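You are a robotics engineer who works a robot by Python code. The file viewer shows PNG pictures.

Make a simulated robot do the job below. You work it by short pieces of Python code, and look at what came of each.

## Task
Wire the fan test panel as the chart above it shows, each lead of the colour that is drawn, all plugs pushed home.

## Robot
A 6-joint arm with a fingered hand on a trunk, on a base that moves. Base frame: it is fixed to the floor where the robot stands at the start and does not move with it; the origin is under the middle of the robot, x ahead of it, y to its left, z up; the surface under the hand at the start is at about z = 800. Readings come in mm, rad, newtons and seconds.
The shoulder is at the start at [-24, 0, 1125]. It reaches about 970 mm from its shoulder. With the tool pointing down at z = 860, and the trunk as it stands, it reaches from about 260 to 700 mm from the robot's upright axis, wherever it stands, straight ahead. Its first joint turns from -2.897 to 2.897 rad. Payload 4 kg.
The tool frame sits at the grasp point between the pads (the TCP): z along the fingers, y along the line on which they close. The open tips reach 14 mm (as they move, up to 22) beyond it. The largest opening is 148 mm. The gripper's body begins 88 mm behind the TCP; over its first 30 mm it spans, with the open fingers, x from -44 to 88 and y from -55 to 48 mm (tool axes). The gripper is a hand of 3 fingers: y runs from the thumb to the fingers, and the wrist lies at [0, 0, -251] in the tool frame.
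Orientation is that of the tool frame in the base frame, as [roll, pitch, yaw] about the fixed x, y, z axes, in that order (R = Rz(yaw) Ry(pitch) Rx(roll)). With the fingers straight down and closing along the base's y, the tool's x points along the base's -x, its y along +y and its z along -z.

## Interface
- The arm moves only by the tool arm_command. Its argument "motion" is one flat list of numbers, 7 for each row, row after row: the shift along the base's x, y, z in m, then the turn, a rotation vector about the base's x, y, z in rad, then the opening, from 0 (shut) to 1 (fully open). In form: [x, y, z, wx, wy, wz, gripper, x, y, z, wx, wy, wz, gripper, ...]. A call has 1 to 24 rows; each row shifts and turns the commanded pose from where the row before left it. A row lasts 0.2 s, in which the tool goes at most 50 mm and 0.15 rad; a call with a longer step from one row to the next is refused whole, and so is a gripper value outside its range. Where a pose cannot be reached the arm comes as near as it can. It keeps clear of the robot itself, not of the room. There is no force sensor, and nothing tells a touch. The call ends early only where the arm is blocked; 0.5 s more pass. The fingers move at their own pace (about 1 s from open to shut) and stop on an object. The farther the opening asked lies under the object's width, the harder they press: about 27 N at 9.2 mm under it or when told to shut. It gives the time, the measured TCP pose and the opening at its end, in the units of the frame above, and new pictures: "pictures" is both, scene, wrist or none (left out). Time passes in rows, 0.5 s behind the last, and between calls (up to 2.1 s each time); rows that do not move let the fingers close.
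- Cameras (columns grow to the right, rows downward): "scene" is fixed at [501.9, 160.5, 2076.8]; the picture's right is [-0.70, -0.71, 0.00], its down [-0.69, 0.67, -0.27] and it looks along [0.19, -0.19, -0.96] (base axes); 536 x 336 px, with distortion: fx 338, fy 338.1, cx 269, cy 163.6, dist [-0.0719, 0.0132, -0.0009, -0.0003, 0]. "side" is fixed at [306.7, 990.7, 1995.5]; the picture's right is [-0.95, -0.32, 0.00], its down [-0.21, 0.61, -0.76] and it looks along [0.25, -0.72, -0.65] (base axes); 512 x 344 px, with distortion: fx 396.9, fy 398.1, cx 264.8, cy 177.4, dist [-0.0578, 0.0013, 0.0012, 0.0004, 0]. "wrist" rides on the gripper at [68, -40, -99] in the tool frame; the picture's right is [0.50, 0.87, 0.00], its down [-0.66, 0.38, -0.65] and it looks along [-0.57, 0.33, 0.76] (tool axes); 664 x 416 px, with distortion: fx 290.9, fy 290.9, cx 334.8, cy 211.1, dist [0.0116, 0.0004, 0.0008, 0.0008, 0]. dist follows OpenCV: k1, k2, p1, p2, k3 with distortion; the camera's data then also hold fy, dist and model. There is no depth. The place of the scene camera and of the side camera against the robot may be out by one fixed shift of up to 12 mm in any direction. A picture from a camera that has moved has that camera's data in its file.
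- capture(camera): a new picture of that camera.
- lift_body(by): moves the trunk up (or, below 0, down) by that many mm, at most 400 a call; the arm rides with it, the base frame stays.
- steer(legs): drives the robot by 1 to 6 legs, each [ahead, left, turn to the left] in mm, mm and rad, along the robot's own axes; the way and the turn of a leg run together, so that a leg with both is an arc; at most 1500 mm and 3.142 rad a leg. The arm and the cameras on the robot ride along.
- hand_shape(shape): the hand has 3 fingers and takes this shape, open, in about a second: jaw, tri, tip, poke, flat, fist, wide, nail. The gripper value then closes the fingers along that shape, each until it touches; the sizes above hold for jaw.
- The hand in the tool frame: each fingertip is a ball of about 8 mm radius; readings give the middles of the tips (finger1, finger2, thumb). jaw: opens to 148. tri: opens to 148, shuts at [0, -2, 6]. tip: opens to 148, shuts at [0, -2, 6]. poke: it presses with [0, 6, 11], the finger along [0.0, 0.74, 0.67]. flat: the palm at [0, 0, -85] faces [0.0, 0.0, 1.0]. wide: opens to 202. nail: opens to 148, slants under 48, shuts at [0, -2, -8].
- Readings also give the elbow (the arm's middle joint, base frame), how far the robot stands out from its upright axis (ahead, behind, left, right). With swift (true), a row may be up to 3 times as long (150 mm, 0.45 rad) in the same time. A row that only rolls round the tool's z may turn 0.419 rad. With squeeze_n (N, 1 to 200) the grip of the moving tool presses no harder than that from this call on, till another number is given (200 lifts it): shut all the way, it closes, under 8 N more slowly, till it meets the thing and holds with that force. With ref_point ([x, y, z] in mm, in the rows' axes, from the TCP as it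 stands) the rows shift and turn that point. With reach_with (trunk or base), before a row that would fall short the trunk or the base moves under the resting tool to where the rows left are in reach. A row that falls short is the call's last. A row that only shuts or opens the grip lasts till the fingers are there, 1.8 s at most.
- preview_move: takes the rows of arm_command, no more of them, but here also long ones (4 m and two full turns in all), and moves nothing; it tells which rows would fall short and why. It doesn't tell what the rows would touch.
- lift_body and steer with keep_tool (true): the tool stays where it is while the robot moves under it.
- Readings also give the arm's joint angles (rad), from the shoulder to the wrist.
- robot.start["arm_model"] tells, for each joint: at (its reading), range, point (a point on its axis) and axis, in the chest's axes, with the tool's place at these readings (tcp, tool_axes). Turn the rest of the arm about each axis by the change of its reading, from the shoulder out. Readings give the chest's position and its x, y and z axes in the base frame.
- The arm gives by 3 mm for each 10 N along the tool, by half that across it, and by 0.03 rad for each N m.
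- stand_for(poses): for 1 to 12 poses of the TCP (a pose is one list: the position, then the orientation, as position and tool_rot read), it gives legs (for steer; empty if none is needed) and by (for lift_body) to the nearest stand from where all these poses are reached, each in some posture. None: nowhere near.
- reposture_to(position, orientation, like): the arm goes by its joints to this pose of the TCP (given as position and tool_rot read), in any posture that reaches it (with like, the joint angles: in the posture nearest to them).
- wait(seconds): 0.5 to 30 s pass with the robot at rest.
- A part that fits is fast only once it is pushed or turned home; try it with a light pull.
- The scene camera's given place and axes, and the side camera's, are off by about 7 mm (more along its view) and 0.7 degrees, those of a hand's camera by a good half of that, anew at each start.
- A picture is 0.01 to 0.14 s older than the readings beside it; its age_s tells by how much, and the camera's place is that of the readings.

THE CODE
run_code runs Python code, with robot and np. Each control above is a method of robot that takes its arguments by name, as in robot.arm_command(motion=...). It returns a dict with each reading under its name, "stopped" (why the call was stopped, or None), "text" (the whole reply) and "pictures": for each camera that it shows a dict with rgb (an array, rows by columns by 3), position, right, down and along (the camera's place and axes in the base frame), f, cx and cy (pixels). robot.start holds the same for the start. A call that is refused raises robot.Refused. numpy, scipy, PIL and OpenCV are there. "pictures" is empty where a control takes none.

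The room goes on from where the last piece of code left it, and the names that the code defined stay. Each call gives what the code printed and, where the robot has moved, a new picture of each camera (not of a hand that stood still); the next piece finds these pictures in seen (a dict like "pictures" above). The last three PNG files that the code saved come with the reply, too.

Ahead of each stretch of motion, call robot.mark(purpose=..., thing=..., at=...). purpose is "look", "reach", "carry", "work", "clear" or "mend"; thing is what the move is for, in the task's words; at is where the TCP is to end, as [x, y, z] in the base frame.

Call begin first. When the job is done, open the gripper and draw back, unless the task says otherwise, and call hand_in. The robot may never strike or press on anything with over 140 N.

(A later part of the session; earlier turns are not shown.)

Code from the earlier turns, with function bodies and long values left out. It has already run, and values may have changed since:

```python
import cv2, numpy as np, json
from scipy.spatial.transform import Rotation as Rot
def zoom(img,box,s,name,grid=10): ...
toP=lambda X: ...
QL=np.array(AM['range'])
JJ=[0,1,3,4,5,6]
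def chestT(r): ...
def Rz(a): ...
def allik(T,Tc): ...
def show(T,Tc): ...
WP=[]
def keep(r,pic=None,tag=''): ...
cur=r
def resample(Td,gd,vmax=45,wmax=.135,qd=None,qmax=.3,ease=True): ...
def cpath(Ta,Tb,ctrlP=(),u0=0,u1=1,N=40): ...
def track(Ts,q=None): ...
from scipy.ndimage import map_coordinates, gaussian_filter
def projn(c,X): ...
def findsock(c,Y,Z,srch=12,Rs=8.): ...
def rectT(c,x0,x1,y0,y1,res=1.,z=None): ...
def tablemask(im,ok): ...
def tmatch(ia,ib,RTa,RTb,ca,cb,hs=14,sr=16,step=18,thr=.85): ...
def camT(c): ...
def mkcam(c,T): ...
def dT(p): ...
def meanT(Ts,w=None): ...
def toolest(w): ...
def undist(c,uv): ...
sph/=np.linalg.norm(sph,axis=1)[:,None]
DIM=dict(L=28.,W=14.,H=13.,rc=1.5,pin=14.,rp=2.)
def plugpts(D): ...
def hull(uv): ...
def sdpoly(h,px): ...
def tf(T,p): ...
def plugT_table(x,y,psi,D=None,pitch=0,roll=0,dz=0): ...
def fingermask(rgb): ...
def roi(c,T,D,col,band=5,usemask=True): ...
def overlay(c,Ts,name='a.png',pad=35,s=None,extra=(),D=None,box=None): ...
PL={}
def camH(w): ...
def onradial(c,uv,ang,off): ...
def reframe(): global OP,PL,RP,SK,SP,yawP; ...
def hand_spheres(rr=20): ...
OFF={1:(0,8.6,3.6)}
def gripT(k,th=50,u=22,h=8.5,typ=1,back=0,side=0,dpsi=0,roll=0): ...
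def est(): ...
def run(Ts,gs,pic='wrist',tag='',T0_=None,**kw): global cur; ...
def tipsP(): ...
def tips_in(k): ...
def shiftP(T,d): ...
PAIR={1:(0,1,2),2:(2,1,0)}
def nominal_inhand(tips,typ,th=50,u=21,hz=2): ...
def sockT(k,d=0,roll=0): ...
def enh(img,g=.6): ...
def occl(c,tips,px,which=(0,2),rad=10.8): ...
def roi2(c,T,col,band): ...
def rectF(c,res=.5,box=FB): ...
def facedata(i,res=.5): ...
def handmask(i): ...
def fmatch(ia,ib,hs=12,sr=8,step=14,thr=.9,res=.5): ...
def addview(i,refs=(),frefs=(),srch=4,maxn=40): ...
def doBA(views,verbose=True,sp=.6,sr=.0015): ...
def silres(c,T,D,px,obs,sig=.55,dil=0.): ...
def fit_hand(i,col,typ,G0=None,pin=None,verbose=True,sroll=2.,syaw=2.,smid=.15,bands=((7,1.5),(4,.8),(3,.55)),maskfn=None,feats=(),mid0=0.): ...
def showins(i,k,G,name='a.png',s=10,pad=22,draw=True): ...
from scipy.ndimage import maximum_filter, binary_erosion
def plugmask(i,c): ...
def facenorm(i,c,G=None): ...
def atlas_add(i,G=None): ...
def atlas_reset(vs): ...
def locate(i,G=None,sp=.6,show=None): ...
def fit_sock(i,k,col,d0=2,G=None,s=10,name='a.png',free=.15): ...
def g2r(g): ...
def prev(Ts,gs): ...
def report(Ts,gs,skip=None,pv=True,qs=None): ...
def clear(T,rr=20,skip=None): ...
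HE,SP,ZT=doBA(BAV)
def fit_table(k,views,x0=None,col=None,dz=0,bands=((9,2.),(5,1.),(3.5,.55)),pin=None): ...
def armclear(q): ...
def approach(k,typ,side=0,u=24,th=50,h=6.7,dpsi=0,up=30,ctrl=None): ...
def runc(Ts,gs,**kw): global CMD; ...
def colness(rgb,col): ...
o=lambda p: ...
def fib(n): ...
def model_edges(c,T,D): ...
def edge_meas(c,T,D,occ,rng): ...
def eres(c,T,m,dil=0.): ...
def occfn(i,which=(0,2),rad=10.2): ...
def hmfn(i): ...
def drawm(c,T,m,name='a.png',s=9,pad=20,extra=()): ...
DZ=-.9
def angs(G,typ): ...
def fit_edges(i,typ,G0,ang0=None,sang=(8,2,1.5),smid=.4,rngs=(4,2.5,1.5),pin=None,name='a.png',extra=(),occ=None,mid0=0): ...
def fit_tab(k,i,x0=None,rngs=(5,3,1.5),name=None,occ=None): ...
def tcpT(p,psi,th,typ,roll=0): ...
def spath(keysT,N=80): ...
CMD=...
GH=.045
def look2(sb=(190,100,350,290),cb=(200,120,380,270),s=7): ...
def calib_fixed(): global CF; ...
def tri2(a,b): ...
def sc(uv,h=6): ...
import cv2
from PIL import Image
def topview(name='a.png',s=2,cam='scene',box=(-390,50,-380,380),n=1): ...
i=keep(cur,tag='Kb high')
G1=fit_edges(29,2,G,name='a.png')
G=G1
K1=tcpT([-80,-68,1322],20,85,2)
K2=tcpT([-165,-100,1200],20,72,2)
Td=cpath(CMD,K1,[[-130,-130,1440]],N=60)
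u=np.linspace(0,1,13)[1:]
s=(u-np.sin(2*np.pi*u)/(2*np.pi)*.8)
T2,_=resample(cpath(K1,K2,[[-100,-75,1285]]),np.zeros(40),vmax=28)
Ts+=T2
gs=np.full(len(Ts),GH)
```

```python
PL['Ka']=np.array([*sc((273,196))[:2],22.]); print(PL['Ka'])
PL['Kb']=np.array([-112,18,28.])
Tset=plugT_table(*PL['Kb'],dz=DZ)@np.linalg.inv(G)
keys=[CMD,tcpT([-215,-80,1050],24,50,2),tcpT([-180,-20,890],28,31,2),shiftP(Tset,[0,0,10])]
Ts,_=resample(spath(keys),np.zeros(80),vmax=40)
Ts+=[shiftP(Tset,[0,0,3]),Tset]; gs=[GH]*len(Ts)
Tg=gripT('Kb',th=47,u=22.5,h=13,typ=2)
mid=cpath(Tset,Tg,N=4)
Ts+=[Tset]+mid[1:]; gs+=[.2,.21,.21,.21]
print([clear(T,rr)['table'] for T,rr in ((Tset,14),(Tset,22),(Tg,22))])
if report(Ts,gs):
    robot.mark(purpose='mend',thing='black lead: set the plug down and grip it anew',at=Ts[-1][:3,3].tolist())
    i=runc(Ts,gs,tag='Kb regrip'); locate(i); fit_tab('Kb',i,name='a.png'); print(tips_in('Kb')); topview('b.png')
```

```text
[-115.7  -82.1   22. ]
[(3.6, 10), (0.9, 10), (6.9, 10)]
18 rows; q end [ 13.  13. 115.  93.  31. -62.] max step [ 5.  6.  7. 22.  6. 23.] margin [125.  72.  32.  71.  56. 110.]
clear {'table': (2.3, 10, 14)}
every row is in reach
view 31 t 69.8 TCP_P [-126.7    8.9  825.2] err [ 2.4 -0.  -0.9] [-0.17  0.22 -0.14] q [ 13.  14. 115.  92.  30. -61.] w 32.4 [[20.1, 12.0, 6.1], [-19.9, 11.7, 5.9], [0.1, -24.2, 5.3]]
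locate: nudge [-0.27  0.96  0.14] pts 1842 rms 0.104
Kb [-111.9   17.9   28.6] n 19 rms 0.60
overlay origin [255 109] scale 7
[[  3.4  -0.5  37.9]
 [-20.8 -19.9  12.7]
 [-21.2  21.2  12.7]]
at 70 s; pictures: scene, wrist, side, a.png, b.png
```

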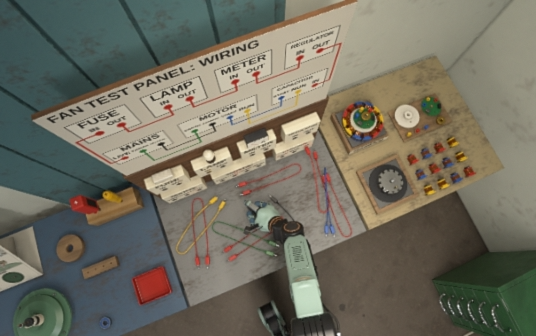

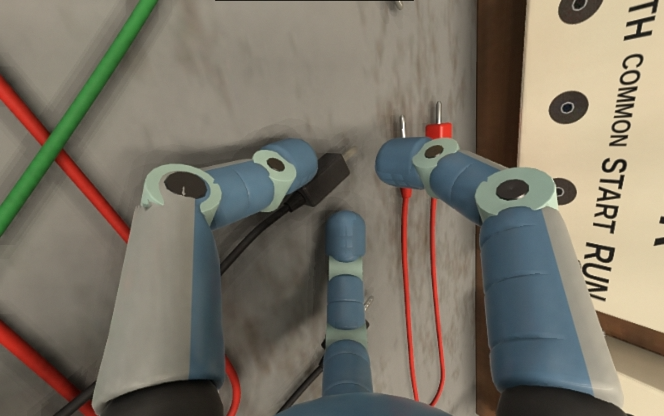

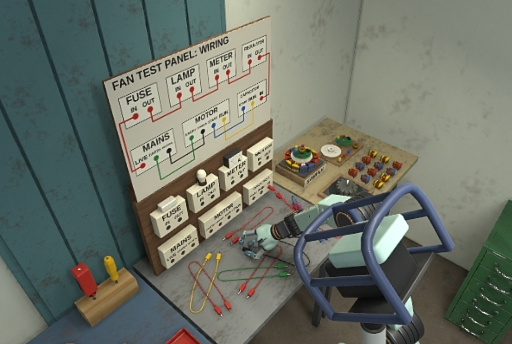

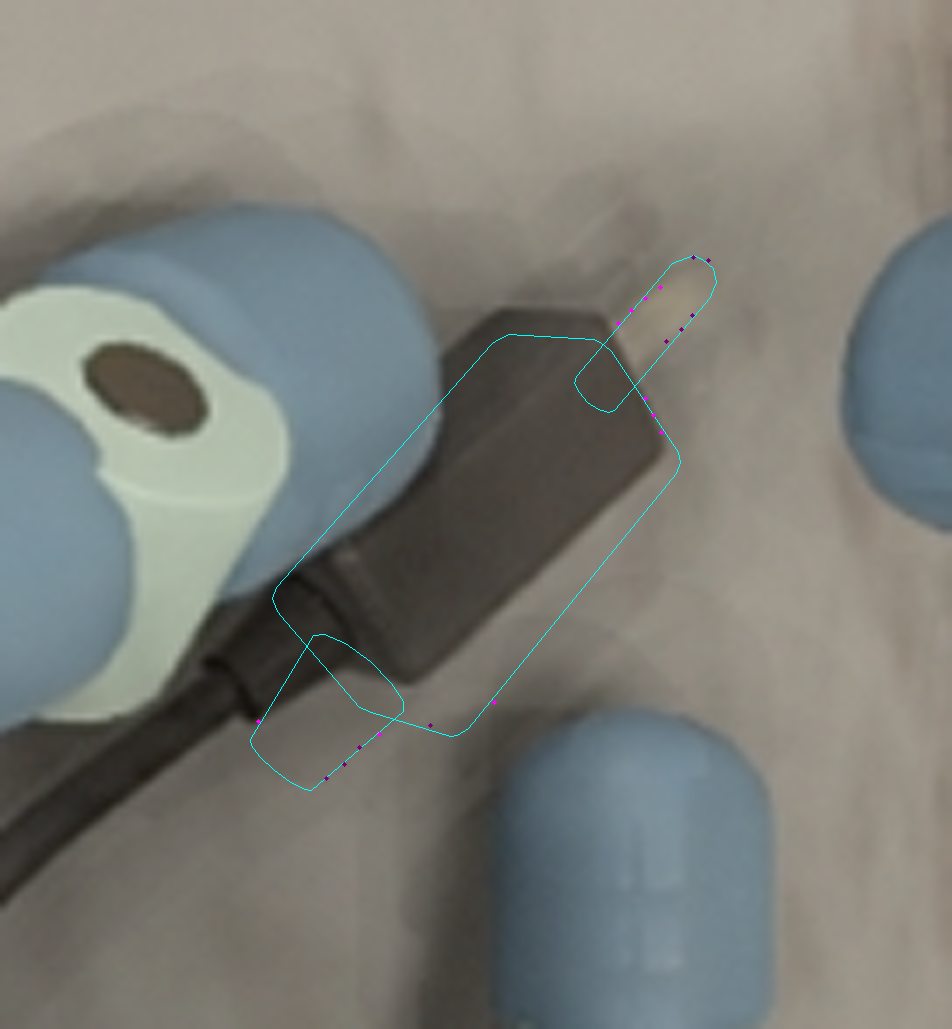

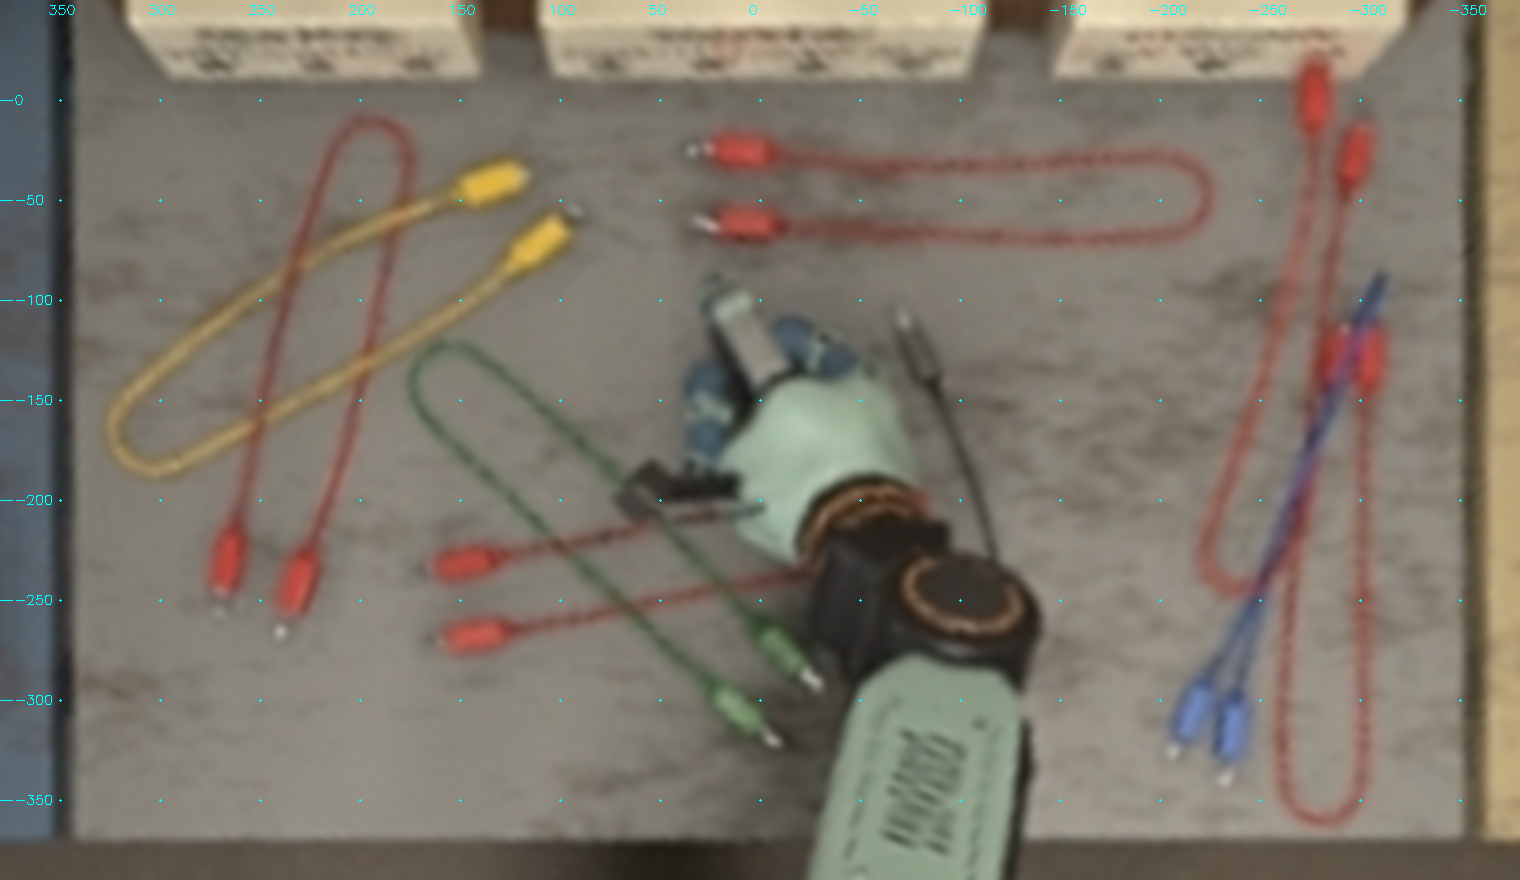

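```python
def gradim(img,sg):
    im=img.astype(float); return gaussian_filter(im,(sg,sg,0),order=(0,1,0)),gaussian_filter(im,(sg,sg,0),order=(1,0,0))
def gscore(c,T,P_,N_,gr,occ,cap):
    uv=projn(c,tf(T,P_)); nn=projn(c,tf(T,P_+.2*N_))-uv; nn/=np.linalg.norm(nn,axis=1)[:,None]
    ui=np.clip(np.round(uv[:,0]).astype(int),0,663); vi=np.clip(np.round(uv[:,1]).astype(int),0,415)
    gx=gr[0][vi,ui];gy=gr[1][vi,ui]; gn=np.linalg.norm(gx*nn[:,:1]+gy*nn[:,1:],axis=1); gt=np.linalg.norm(-gx*nn[:,1:]+gy*nn[:,:1],axis=1)
    v=np.clip(gn-gt,0,None); v=v/(v+cap); return np.where(occ[vi,ui],.25,v).mean()
def occmask(i,fine=True):
    yy,xx=np.mgrid[0:416,0:664]
    if not fine: return handmask(i)
    w=WP[i]; c=camH(w); hm=np.zeros((416,664),np.uint8)
    for j,p in enumerate(w['r']['fingertips']):
        p=np.array(p); a=np.radians((30,150,270)[j]); d=np.array([np.cos(a),np.sin(a),0]); u=np.clip((p@d-16)/66,-.2,1)
        J=[(p+d*1.2+[0,0,-.8],9.6),(p+d*5+[0,0,-4],10.2),(d*(31+46*u)+[0,0,-12-4*u],12),(d*(49+16*u)+[0,0,-40-8*u],14),(d*39+[0,0,-80],15)]
        for (p0,r0),(p1,r1) in zip(J[:-1],J[1:]):
            cv2.fillConvexPoly(hm,np.clip(hull(projn(c,np.vstack([p0+sph*r0,p1+sph*r1]))),-3000,3000).astype(np.int32),1)
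    hm[385:,240:460]=1
    return hm>0
def fit_tab2(k,i,r=7,ra=16,name='a.png',x0=None):
    x=np.array(PL[k] if x0 is None else x0,float); c=WP[i].get('fit') or mkcam(WP[i]['cam'],toolest(WP[i])@HE); WP[i]['fit']=c; occ=occmask(i)
    P_,N_,K_=model_edges(c,plugT_table(*x,dz=DZ),DIM); s=K_==0; P_=P_[s][::2];N_=N_[s][::2]
    gr=gradim(c['rgb'],1.6); best=[]
    for dp in np.arange(-ra,ra+.1,4):
        for dx in np.arange(-r,r+.1,1.4):
            for dy in np.arange(-r,r+.1,1.4):
                f=Rz(x[2]+dp)@[1,0,0]-Rz(x[2])@[1,0,0]; y=x+[dx+14*f[0],dy+14*f[1],dp]
                best.append((gscore(c,plugT_table(*y,dz=DZ),P_,N_,gr,occ,6),y))
    best.sort(key=lambda b:-b[0]); print('score %.2f'%best[0][0],np.round(best[0][1],1))
    oc=lambda uv:occ[np.clip(uv[:,1],0,415).astype(int),np.clip(uv[:,0],0,663).astype(int)]
    return fit_tab(k,i,best[0][1],rngs=(3,2,1.5),name=name,occ=oc)
import time; t0=time.time(); fit_tab2('Kb',31); print(tips_in('Kb'),time.time()-t0)
```

```text
score 0.47 [-112.5   18.9   20.6]
Kb [-112.2   19.3   20.4] n 51 rms 0.59
overlay origin [248 110] scale 7
[[  3.3  -1.4  37.9]
 [-17.9 -24.2  12.7]
 [-24.1  16.5  12.7]] 0.789912223815918
at 70 s; pictures: a.png
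```

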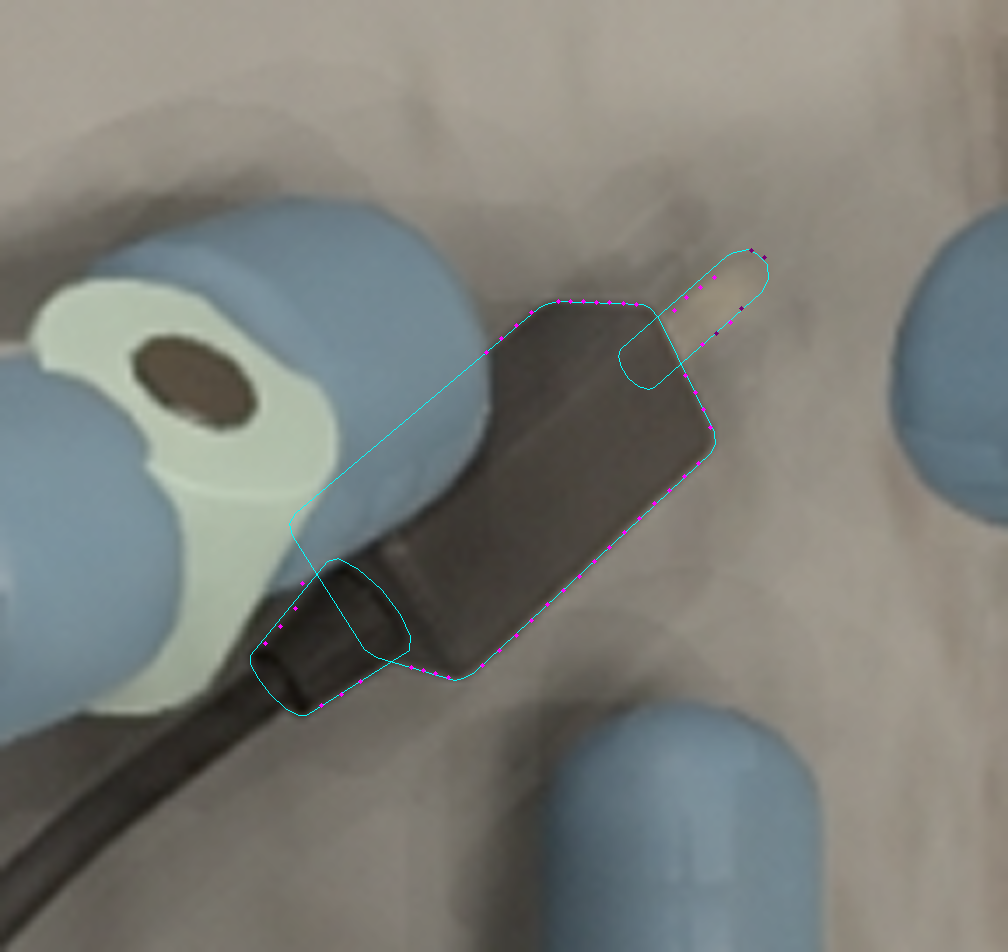

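```python
def grasp(k,typ,th=48,u=23.5,h=8.7,side=0,dpsi=0,thing='',pre=(),go=True,roll=0):
    global CMD,G
    T0=gripT(k,th=th,u=u,h=h,typ=typ,side=side,dpsi=dpsi,roll=roll)
    Ts=list(pre); Ta=Ts[-1] if Ts else est()
    Ts+=resample(cpath(Ta,T0,N=6),np.zeros(6),vmax=12,wmax=.1,ease=False)[0]; gs=[.21]*len(Ts)
    Ts+=[shiftP(T0,[0,0,-2]),shiftP(T0,[0,0,-5]),shiftP(T0,[0,0,-5]),shiftP(T0,[0,0,-5])]; gs+=[.21,GH,GH,GH]
    if not report(Ts,gs) or not go: return None
    robot.mark(purpose='reach',thing=thing,at=Ts[-1][:3,3].tolist())
    i=run(Ts,gs,tag=k+' gripped'); CMD=Ts[-1]; print(tips_in(k))
    G=fit_edges(i,typ,np.linalg.inv(est())@plugT_table(*PL[k],dz=DZ)); return i
grasp('Kb',2,thing='black lead, plug for MOTOR COMMON')
```

```text
6 rows; q end [ 10.  13. 120. 111.  25. -72.] max step [1. 1. 2. 9. 3. 6.] margin [153.  96.  27.  53.  88. 100.]
clear {'table': (0.7, 10, 3)}
every row is in reach
view 32 t 71.7 TCP_P [-131.2   11.8  819.1] err [ 0.3 -0.3  2.3] [ 0.12 -0.69  0.06] q [ 10.  13. 120. 112.  26. -74.] w 14.8 [[4.5, 2.1, 1.2], [-10.0, 7.6, 5.7], [-0.6, -11.8, 4.1]]
[[-16.2  -0.   21.7]
 [-19.3 -12.   11.4]
 [-21.5   9.5  11.3]]
in hand: lean,roll,yaw [46.9  2.2  2.1] tips in plug [[-16.4, 1.1, 19.2], [-19.4, -10.7, 8.5], [-22.4, 10.7, 9.3]] pin tip [ 8.91  8.01 36.43] n 16 rms 0.49
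overlay origin [279 124] scale 9
at 72 s; pictures: scene, wrist, side, a.png
```

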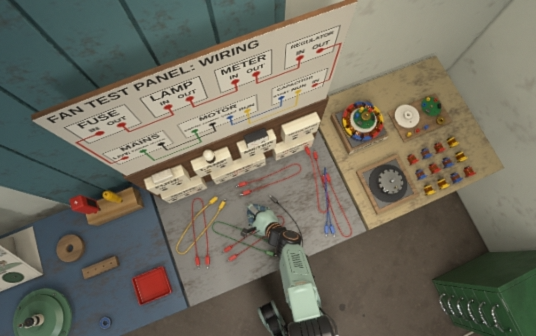

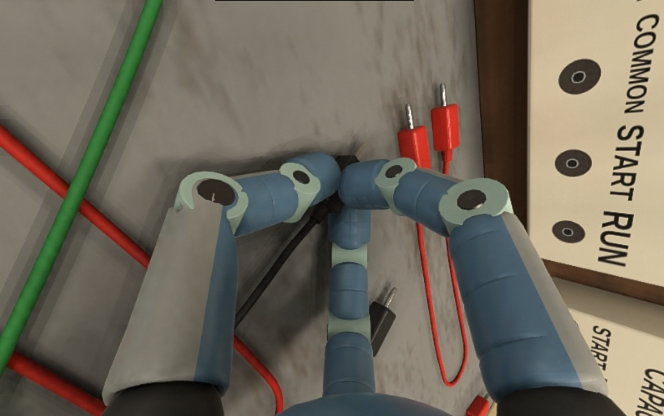

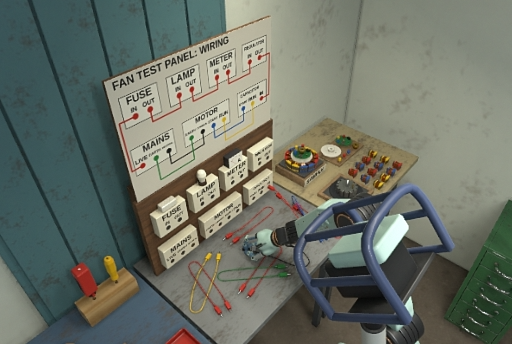

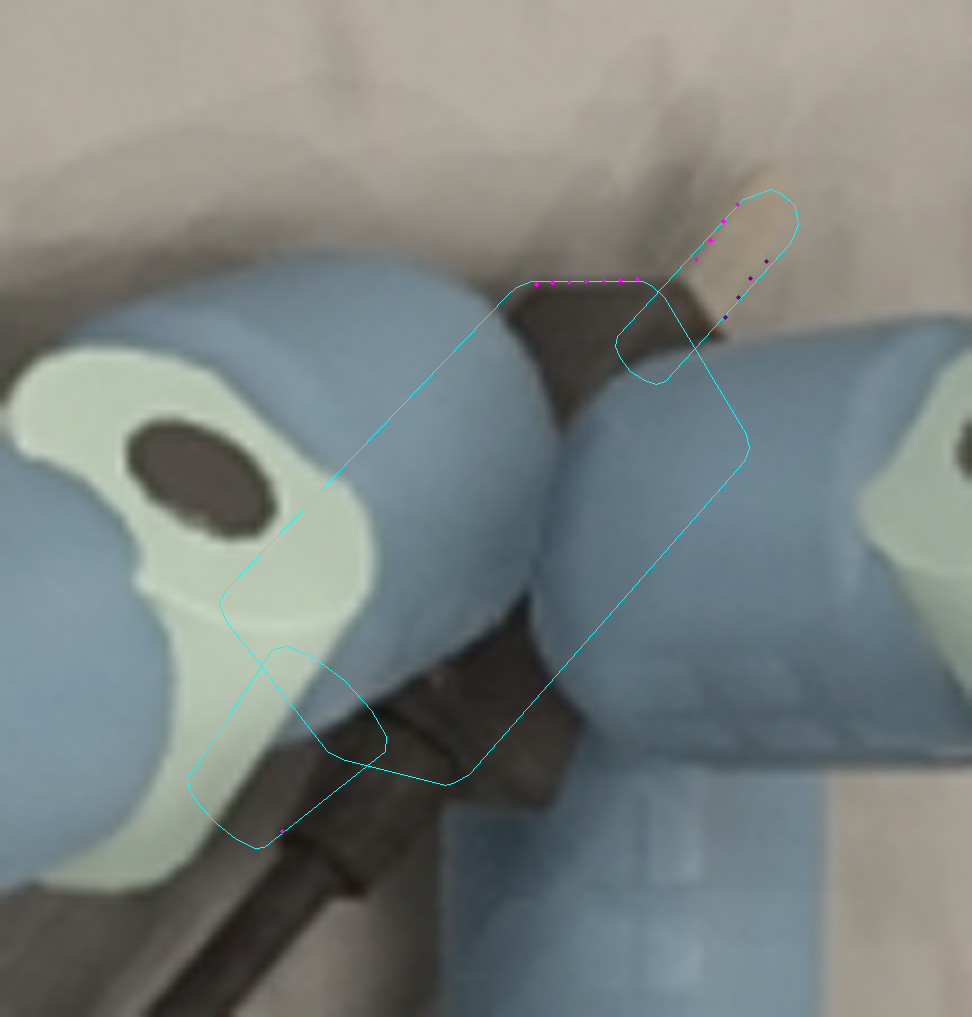

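```python
def fit_in2(i,typ,G0,r=3.5,ra=(8,4,8),name='a.png',n=2500,sang=(8,3,4),seed=0,pin=None):
    w=WP[i]; c=camH(w); occ=occmask(i); tips=np.array(w['r']['fingertips']); mid=(tips[PAIR[typ][0]]+tips[PAIR[typ][1]])/2
    P_,N_,K_=model_edges(c,G0,DIM); b,p,rl=plugpts(DIM); uv=projn(c,tf(G0,P_)); hb=hull(projn(c,tf(G0,b))); hr=hull(projn(c,tf(G0,rl)))
    ok=np.where(K_==0,sdpoly(hr,uv)>1.,sdpoly(hb,uv)>1.5); P_=P_[ok];N_=N_[ok]
    rs=np.random.RandomState(seed); m0=tf(np.linalg.inv(G0),mid); sd=np.array([r,.6,r,*np.radians([ra[1],ra[0],ra[2]])])*.6
    def mk(x):
        R=G0[:3,:3]@Rot.from_rotvec(x[3:]).as_matrix(); T=np.eye(4);T[:3,:3]=R;T[:3,3]=mid-R@(np.array([m0[0],0,m0[2]])+x[:3]); return T
    X=rs.randn(n,6)*sd
    for it,sg in enumerate((1.8,1.4,1.1,.9)):
        gr=gradim(c['rgb'],sg); S=np.array([gscore(c,mk(x),P_,N_,gr,occ,6)-.004*((x/sd)**2).sum() for x in X]); o=np.argsort(-S)[:12]; xb=X[o[0]]; sb=S[o[0]]
        X=np.vstack([X[o],(X[o][:,None]+rs.randn(12,50,6)*sd*.3*.65**it).reshape(-1,6)])
    T=mk(xb); print('score %.2f'%sb,np.round(angs(T,typ),1))
    oc=lambda uv:occ[np.clip(uv[:,1],0,415).astype(int),np.clip(uv[:,0],0,663).astype(int)]
    return fit_edges(i,typ,T,ang0=[angs(T,typ)[0],0,0],sang=sang,rngs=(2.5,1.5,1.5),name=name,occ=oc,pin=pin)
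t0=time.time(); G=fit_in2(32,2,np.linalg.inv(est())@plugT_table(*PL['Kb'],dz=DZ)); print(time.time()-t0)
```

```text
score 0.36 [51.7 -0.2  0.5]
in hand: lean,roll,yaw [48.6  2.1 -0.5] tips in plug [[-16.0, 0.8, 15.7], [-19.2, -10.8, 4.9], [-21.2, 10.7, 5.6]] pin tip [10.95  7.13 34.03] n 20 rms 0.54
overlay origin [283 122] scale 9
1.681046962738037
at 72 s; pictures: a.png
```

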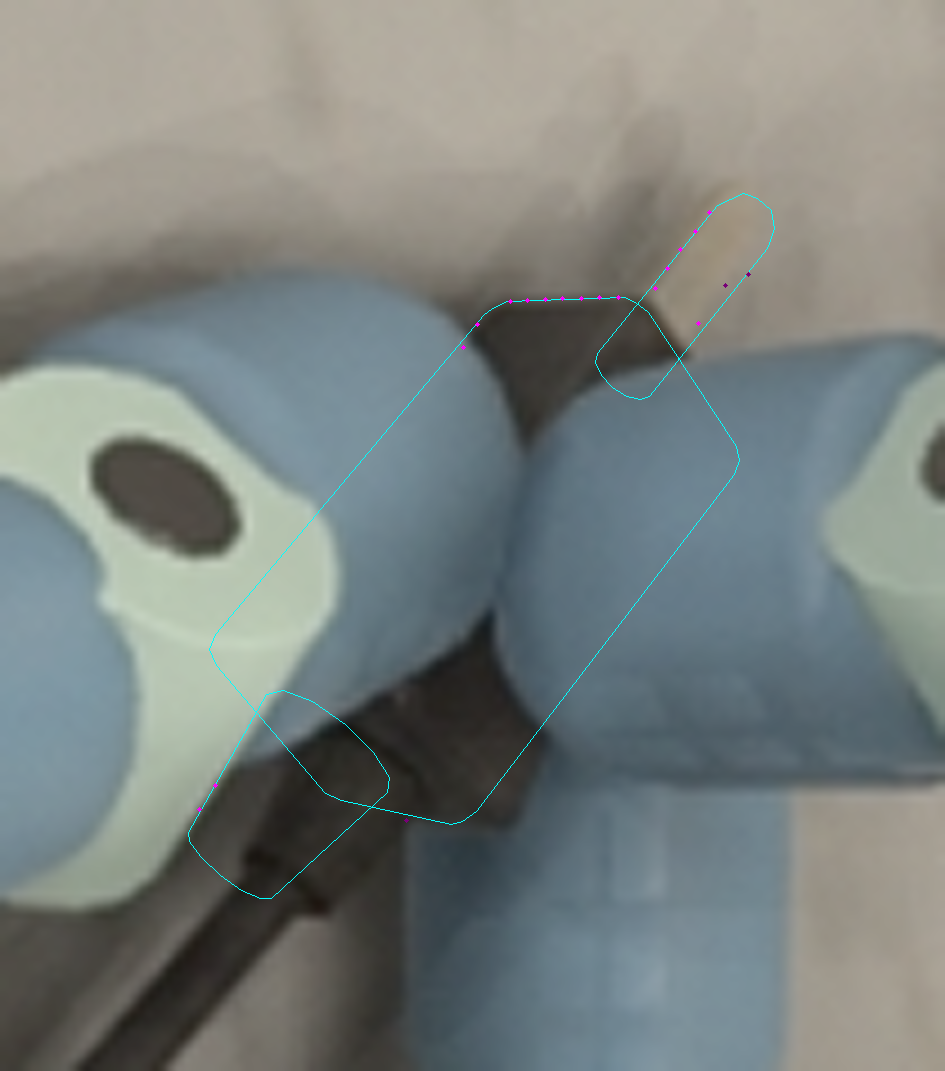

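```python
def occmask(i,which=(0,2)):
    w=WP[i]; c=camH(w); hm=np.zeros((416,664),np.uint8)
    for j,p in enumerate(w['r']['fingertips']):
        if j not in which: continue
        p=np.array(p); a=np.radians((30,150,270)[j]); d=np.array([np.cos(a),np.sin(a),0]); u=np.clip((p@d-16)/66,-.2,1)
        J=[(p+d*1.2+[0,0,-.8],9.6),(p+d*5+[0,0,-4],10.2),(d*(31+46*u)+[0,0,-12-4*u],12),(d*(49+16*u)+[0,0,-40-8*u],14),(d*39+[0,0,-80],15)]
        for (p0,r0),(p1,r1) in zip(J[:-1],J[1:]):
            cv2.fillConvexPoly(hm,np.clip(hull(projn(c,np.vstack([p0+sph*r0,p1+sph*r1]))),-3000,3000).astype(np.int32),1)
    hm[385:,240:460]=1
    return hm>0
G=fit_in2(32,2,G)
im=WP[32]['cam']['rgb'].copy(); m=occmask(32); e=m^binary_erosion(m); im[e]=[255,0,0]; zoom(enh(im,.7),(270,120,410,250),7,'b.png')
```

```text
score 0.38 [53.   3.4 -1.8]
in hand: lean,roll,yaw [53.3 -1.1 -0.3] tips in plug [[-17.0, 1.5, 13.5], [-19.3, -10.7, 3.2], [-21.4, 10.8, 2.5]] pin tip [10.61  6.83 34.16] n 20 rms 0.49
overlay origin [287 123] scale 9
at 72 s; pictures: a.png, b.png
```

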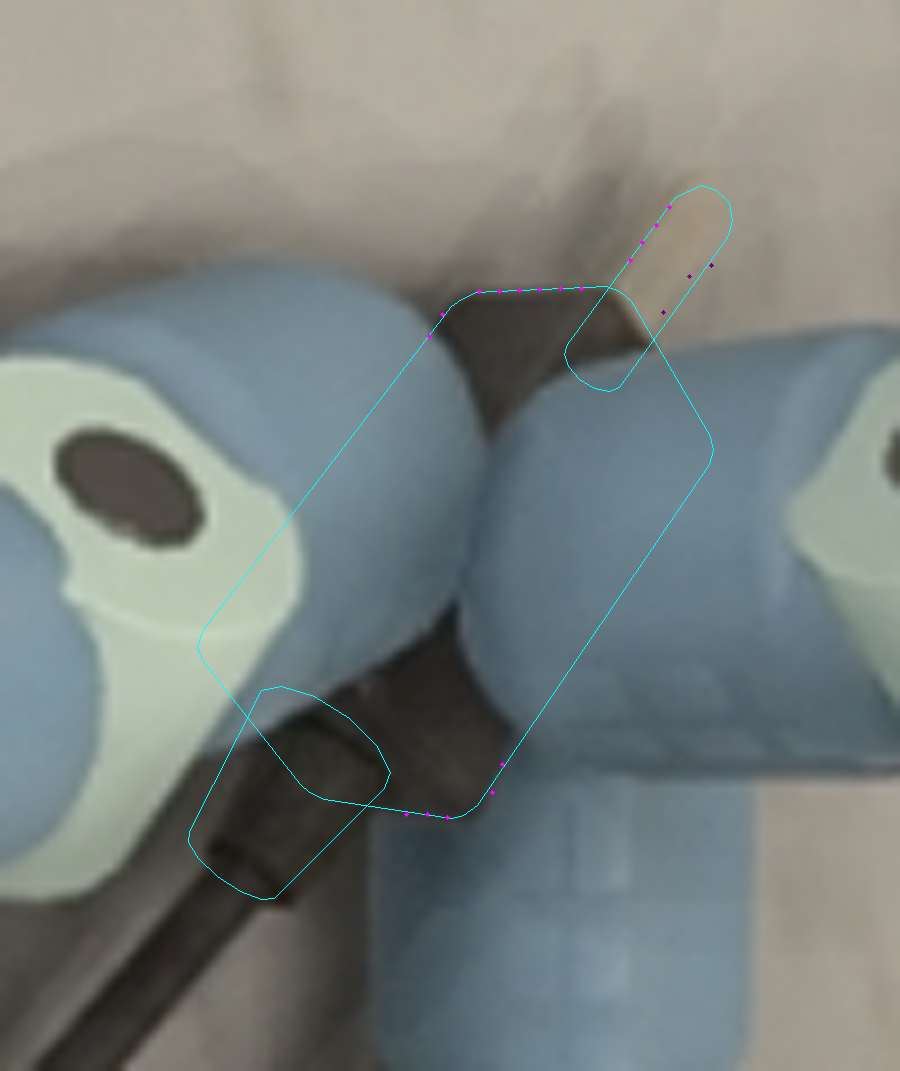

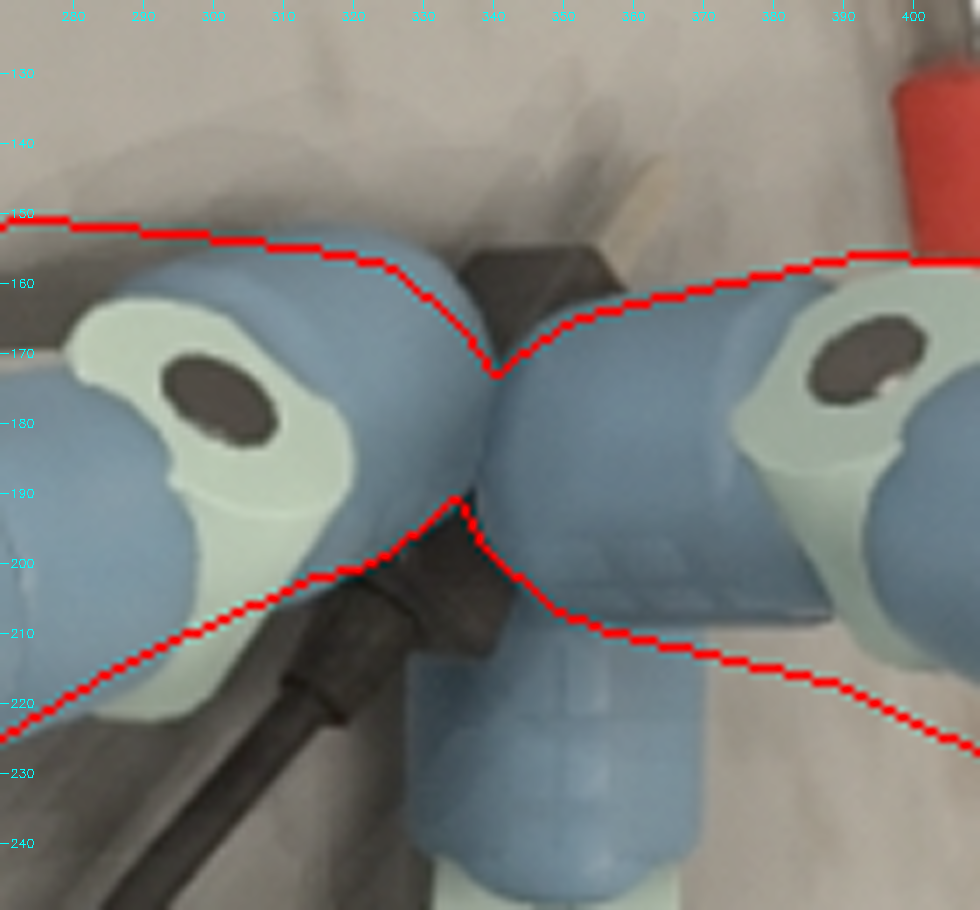

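```python
def standoff(k,d=21,ctrl=None,keys=None,typ=2,thing='',go=True,vmax=40,u1=.8):
    global G
    Te=sockT(k,d)@np.linalg.inv(G); T1=shiftP(Te,[-12,0,0])
    if keys is None: Td=cpath(CMD,T1,ctrl,u0=.1,u1=u1+.2)
    else: Td=spath([CMD]+keys+[T1])
    Ts,_=resample(Td,np.zeros(len(Td)),vmax=vmax); Ts+=[shiftP(Te,[-4,0,0]),Te]; gs=[GH]*len(Ts)
    print(clear(Te,14))
    if not report(Ts,gs) or not go: return None
    robot.mark(purpose='carry',thing=thing,at=Te[:3,3].tolist())
    i=runc(Ts,gs,tag='before '+k); G=fit_in2(i,typ,G,r=2,ra=(6,3,5),name='b.png'); locate(i,G); showins(i,k,G); return i
p=toP(CMD[:3,3])
standoff('mC',ctrl=[p+[0,0,45],[-100,22,878]],thing='black lead to MOTOR COMMON',vmax=30)
```

```text
{'table': (62.0, 20), 'low': (22.4, 0), 'up': (66.2, 4), 'board': (58.4, 0), 'right': (372.2, 14), 'cI': (233.3, 14)}
7 rows; q end [  -1.   14.  106.  199.    7. -139.] max step [ 4.  2.  4. 38.  6. 33.] margin [154.  92.  28. -35.  91.  33.]
clear {'table': (17.2, 20, 0), 'low': (22.4, 0, 6)}
would fall short: row 5 (row 5: joint 4 at its end (1 is at the shoulder); short by 13.0 mm and 0.052 rad; another posture of the arm reaches the last pose; with reach_with the robot looks for a place from which the rows are in reach)
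at 72 s; pictures: scene, wrist, side
```

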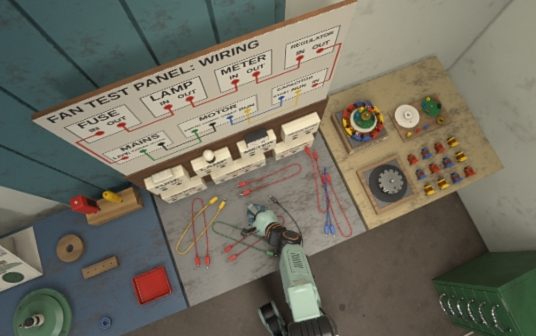

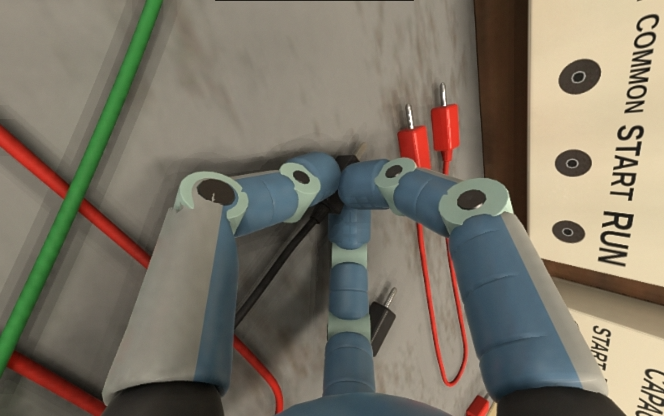

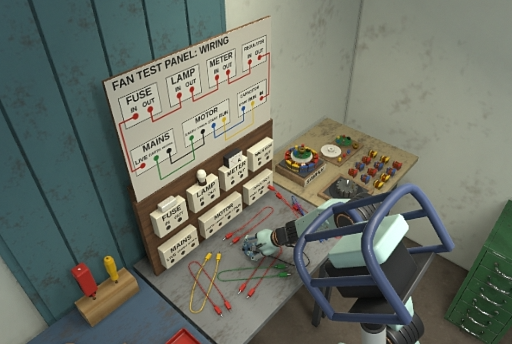

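```python
print(np.round(np.degrees(QL[JJ]))); print({k:v for k,v in cur.items() if k not in('pictures','text')})
def Gnom(th,typ=2):
    PL['_']=np.array([-100,0,0.]); g=np.linalg.inv(gripT('_',th=th,u=22,h=6.5,typ=typ))@plugT_table(*PL['_']); del PL['_']; return g
Tc0=chestT(cur)
def pol(T,Tc):
    s=allik(T,Tc)
    if not s: return 'far'
    s=s[0]; ok=np.all((s>=QL[:,0]-1e-6)&(s<=QL[:,1]+1e-6)); return '%s%d/%d/%d'%('' if ok else 'X',*np.round(np.degrees([s[5],s[4],s[6]])))
for dx,dz in ((0,0),(0,-60),(0,-120),(-50,0),(-90,0),(-50,-80),(0,200),(60,250)):
    Tc=shiftP(Tc0,[dx,0,dz]); print('stand',dx,dz)
    for th in (46,53):
        print('  ',th,{k:pol(sockT(k,10)@np.linalg.inv(Gnom(th)),Tc) for k in ['live','neut','mE','mC','mS','mR','cR','FI','LO','RO']})
    print('   picks',{k:pol(gripT(k,th=46,typ=t),Tc) for k,t in (('R3b',2),('Yb',1),('Yb',2),('Ka',2),('Ga',2),('R4a',2),('R5a',2),('R1a',2))})
```

```text
[[-164.  164.]
 [ -84.  118.]
 [   2.  147.]
 [-164.  164.]
 [-115.  115.]
 [-172.  172.]]
{'stopped': None, 't': 71.7, 'position': [679.7, 84.9, 819.1], 'tool_rot': [2.622, -0.707, 0.687], 'grip_width': 14.8, 'shape': 'jaw', 'fingertips': [[4.5, 2.1, 1.2], [-10.0, 7.6, 5.7], [-0.6, -11.8, 4.1]], 'joint angles': [0.178, 0.22, 0.0, 2.091, 1.963, 0.45, -1.292], 'elbow': [303.0, 221.0, 1246.1], "joints allow a turn about the tool's z of": [4.189, -1.745], 'trunk travel left (down, up)': [-78.0, 239.0], 'robot x, y, heading': [161.6, 304.9, -0.388], 'stands out': [587.0, 317.0, 332.0, 260.0], 'chest position': [105.2, 325.4, 931.4], 'chest axes': [[0.9022, -0.3678, -0.2251], [0.3775, 0.926, -0.0001], [0.2085, -0.0849, 0.9743]]}
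stand 0 0
   46 {'live': '27/-59/131', 'neut': '18/-57/125', 'mE': '10/-38/101', 'mC': '7/-7/67', 'mS': '8/29/29', 'mR': '12/48/7', 'cR': '26/59/-11', 'FI': '43/-36/103', 'LO': '31/-7/68', 'RO': '47/38/14'}
   53 {'live': '25/-85/157', 'neut': '16/-98/166', 'mE': '8/-125/-172', 'mC': 'X5/-169/-130', 'mS': '7/136/-79', 'mR': '11/112/-57', 'cR': '24/87/-38', 'FI': '35/-50/117', 'LO': '19/-12/73', 'RO': '39/52/1'}
   picks {'R3b': '87/48/-55', 'Yb': '56/-64/172', 'Ka': '35/88/-58', 'Ga': '96/-25/-146', 'R4a': '71/48/-73', 'R5a': 'X118/20/-86', 'R1a': '32/85/-46'}
stand 0 -60
   46 {'live': '32/-48/119', 'neut': '23/-41/108', 'mE': '17/-21/84', 'mC': '16/-3/64', 'mS': '16/15/43', 'mR': '19/30/26', 'cR': '31/48/2', 'FI': '52/-31/96', 'LO': '40/-5/66', 'RO': '56/34/21'}
   53 {'live': '28/-70/140', 'neut': '18/-71/138', 'mE': '8/-60/123', 'mC': '4/-16/76', 'mS': '6/52/6', 'mR': '11/68/-12', 'cR': '26/71/-20', 'FI': '42/-42/107', 'LO': '28/-8/69', 'RO': '46/45/11'}
   picks {'R3b': '93/48/-50', 'Yb': '60/-60/164', 'Ka': '36/76/-44', 'Ga': '103/-25/-148', 'R4a': '77/47/-67', 'R5a': 'X128/23/-81', 'R1a': '34/73/-32'}
stand 0 -120
   46 {'live': '39/-41/109', 'neut': '31/-32/97', 'mE': '25/-15/77', 'mC': '24/-2/63', 'mS': '25/10/48', 'mR': '27/21/35', 'cR': '38/40/12', 'FI': '63/-28/90', 'LO': '51/-5/65', 'RO': '68/30/29'}
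   53 {'live': '32/-57/126', 'neut': '22/-51/117', 'mE': '14/-29/91', 'mC': '12/-5/65', 'mS': '13/21/37', 'mR': '17/39/17', 'cR': '31/57/-5', 'FI': '51/-36/98', 'LO': '38/-7/67', 'RO': '55/39/19'}
   picks {'R3b': '99/49/-43', 'Yb': '65/-56/157', 'Ka': '40/65/-31', 'Ga': 'X155/-78/141', 'R4a': '83/45/-61', 'R5a': 'far', 'R1a': '38/63/-20'}
stand -50 0
   46 {'live': '29/-48/118', 'neut': '20/-42/109', 'mE': '14/-23/85', 'mC': '12/-4/64', 'mS': '13/17/42', 'mR': '16/32/24', 'cR': '28/48/3', 'FI': '47/-30/95', 'LO': '35/-5/66', 'RO': '51/32/23'}
   53 {'live': '24/-73/143', 'neut': '15/-80/146', 'mE': '6/-85/148', 'mC': '1/-84/144', 'mS': '4/86/-28', 'mR': '9/84/-28', 'cR': '23/74/-23', 'FI': '37/-42/107', 'LO': '23/-9/70', 'RO': '41/44/11'}
   picks {'R3b': 'far', 'Yb': '58/-60/163', 'Ka': '33/82/-50', 'Ga': '103/-26/-150', 'R4a': '75/47/-68', 'R5a': 'far', 'R1a': '30/78/-35'}
stand -90 0
   46 {'live': '32/-39/107', 'neut': '24/-32/98', 'mE': '19/-16/78', 'mC': '17/-2/63', 'mS': '18/11/47', 'mR': '20/23/34', 'cR': '31/39/13', 'FI': '54/-25/88', 'LO': '41/-4/65', 'RO': 'far'}
   53 {'live': '25/-61/129', 'neut': '16/-62/127', 'mE': '7/-46/108', 'mC': '5/-9/70', 'mS': '6/37/21', 'mR': '10/56/1', 'cR': '24/62/-9', 'FI': '40/-35/99', 'LO': '27/-7/68', 'RO': '45/37/20'}
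   picks {'R3b': 'far', 'Yb': '60/-57/156', 'Ka': '33/76/-42', 'Ga': 'X141/-43/-179', 'R4a': '79/46/-63', 'R5a': 'far', 'R1a': '29/70/-25'}
stand -50 -80
   46 {'live': '37/-38/106', 'neut': '29/-29/95', 'mE': '24/-13/76', 'mC': '23/-2/62', 'mS': '24/10/49', 'mR': '25/20/37', 'cR': '36/37/15', 'FI': '63/-25/86', 'LO': '50/-4/65', 'RO': 'far'}
   53 {'live': '30/-55/123', 'neut': '20/-50/115', 'mE': '13/-29/91', 'mC': '11/-5/65', 'mS': '12/21/37', 'mR': '15/39/18', 'cR': '28/55/-3', 'FI': '48/-33/95', 'LO': '36/-6/67', 'RO': '53/36/23'}
   picks {'R3b': 'far', 'Yb': '63/-56/155', 'Ka': '37/67/-32', 'Ga': '112/-27/-154', 'R4a': '82/46/-61', 'R5a': 'far', 'R1a': '34/63/-18'}
stand 0 200
   46 {'live': 'X22/-107/-178', 'neut': '18/-133/-157', 'mE': '16/-161/-135', 'mC': 'X16/-177/-122', 'mS': 'X16/167/-109', 'mR': '17/151/-97', 'cR': '22/111/-65', 'FI': '23/-69/141', 'LO': '4/-57/119', 'RO': '27/67/-20'}
   53 {'live': '30/-127/-158', 'neut': '29/-148/-142', 'mE': 'X28/-167/-128', 'mC': 'X28/-178/-121', 'mS': 'X28/171/-114', 'mR': '28/161/-107', 'cR': '30/130/-84', 'FI': '24/-98/170', 'LO': '11/-161/-137', 'RO': '27/92/-46'}
   picks {'R3b': '77/50/-65', 'Yb': '49/-78/-168', 'Ka': '39/121/-97', 'Ga': '80/-26/-139', 'R4a': '59/56/-90', 'R5a': '108/18/-91', 'R1a': '34/119/-83'}
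stand 60 250
   46 {'live': '29/-127/-154', 'neut': '29/-148/-139', 'mE': 'X29/-168/-127', 'mC': 'X29/-178/-121', 'mS': 'X29/171/-115', 'mR': '29/161/-109', 'cR': '29/130/-88', 'FI': 'X24/-97/173', 'LO': '11/-162/-136', 'RO': '27/91/-49'}
   53 {'live': '39/-137/-144', 'neut': '40/-154/-133', 'mE': 'X41/-170/-125', 'mC': 'X41/-178/-121', 'mS': 'X41/173/-117', 'mR': 'X41/165/-113', 'cR': '39/139/-98', 'FI': '30/-119/-165', 'LO': 'X23/-170/-127', 'RO': '32/111/-69'}
   picks {'R3b': '68/53/-78', 'Yb': '49/-87/-152', 'Ka': '47/129/-111', 'Ga': 'X140/-40/-175', 'R4a': '53/63/-103', 'R5a': '88/18/-96', 'R1a': '41/127/-97'}
at 72 s; pictures: none, as the robot has not moved
```

```python
ROLL=0
def standoff(k,d=21,ctrl=None,keys=None,typ=2,thing='',go=True,vmax=40,u1=.8,roll=0,wmax=.135):
    global G,ROLL
    ROLL=roll; Te=sockT(k,d,roll)@np.linalg.inv(G); T1=shiftP(Te,[-12,0,0])
    if keys is None: Td=cpath(CMD,T1,ctrl,u0=.1,u1=u1+.2)
    else: Td=spath([CMD]+keys+[T1])
    Ts,_=resample(Td,np.zeros(len(Td)),vmax=vmax,wmax=wmax,qd=track(Td)); Ts+=[shiftP(Te,[-4,0,0]),Te]; gs=[GH]*len(Ts)
    Th=sockT(k,0,roll)@np.linalg.inv(G); print('at home',clear(Th,14),pol(Th,chestT(cur)))
    if not report(Ts,gs) or not go: return None
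    robot.mark(purpose='carry',thing=thing,at=Te[:3,3].tolist())
    i=runc(Ts,gs,tag='before '+k); G=fit_in2(i,typ,G,r=2,ra=(6,3,5),name='b.png'); locate(i,G); showins(i,k,G); return i
standoff('mC',ctrl=[p+[0,0,45],[-100,22,878]],thing='black lead to MOTOR COMMON',vmax=30,roll=25)
```

```text
at home {'table': (52.9, 12), 'low': (1.4, 0), 'up': (62.0, 4), 'board': (37.4, 0), 'right': (313.0, 33), 'cI': (227.2, 15)} 22/111/-35
8 rows; q end [  7.  16. 106. 115.  23. -40.] max step [1. 2. 3. 5. 1. 7.] margin [154.  94.  28.  47.  90. 105.]
clear {'table': (16.3, 10, 0), 'low': (22.4, 0, 7)}
every row is in reach
view 33 t 73.6 TCP_P [-43.3  18.4 877.7] err [-1.3 -2.1 -0.3] [ 0.06 -0.58  0.04] q [  8.  16. 107. 118.  23. -43.] w 14.7 [[3.6, 1.5, -0.4], [-10.9, 6.9, 5.8], [0.2, -13.8, 4.1]]
score 0.36 [54.1 -1.2  0.6]
in hand: lean,roll,yaw [53.8  0.2 -0.2] tips in plug [[-18.2, -0.0, 11.5], [-19.0, -11.9, -0.2], [-20.7, 11.6, 0.3]] pin tip [12.06  6.27 32.35] n 24 rms 0.69
overlay origin [288 122] scale 9
locate: nudge [-0.08  1.37  0.79] pts 2969 rms 0.117
overlay origin [286  98] scale 10
plug face vs socket [-23.21  -0.36   3.05] pin tip [-9.21 -0.31  3.08] roll,pitch,yaw [23.8 -0.1  0.2]
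at 74 s; pictures: scene, wrist, side, b.png, a.png
```

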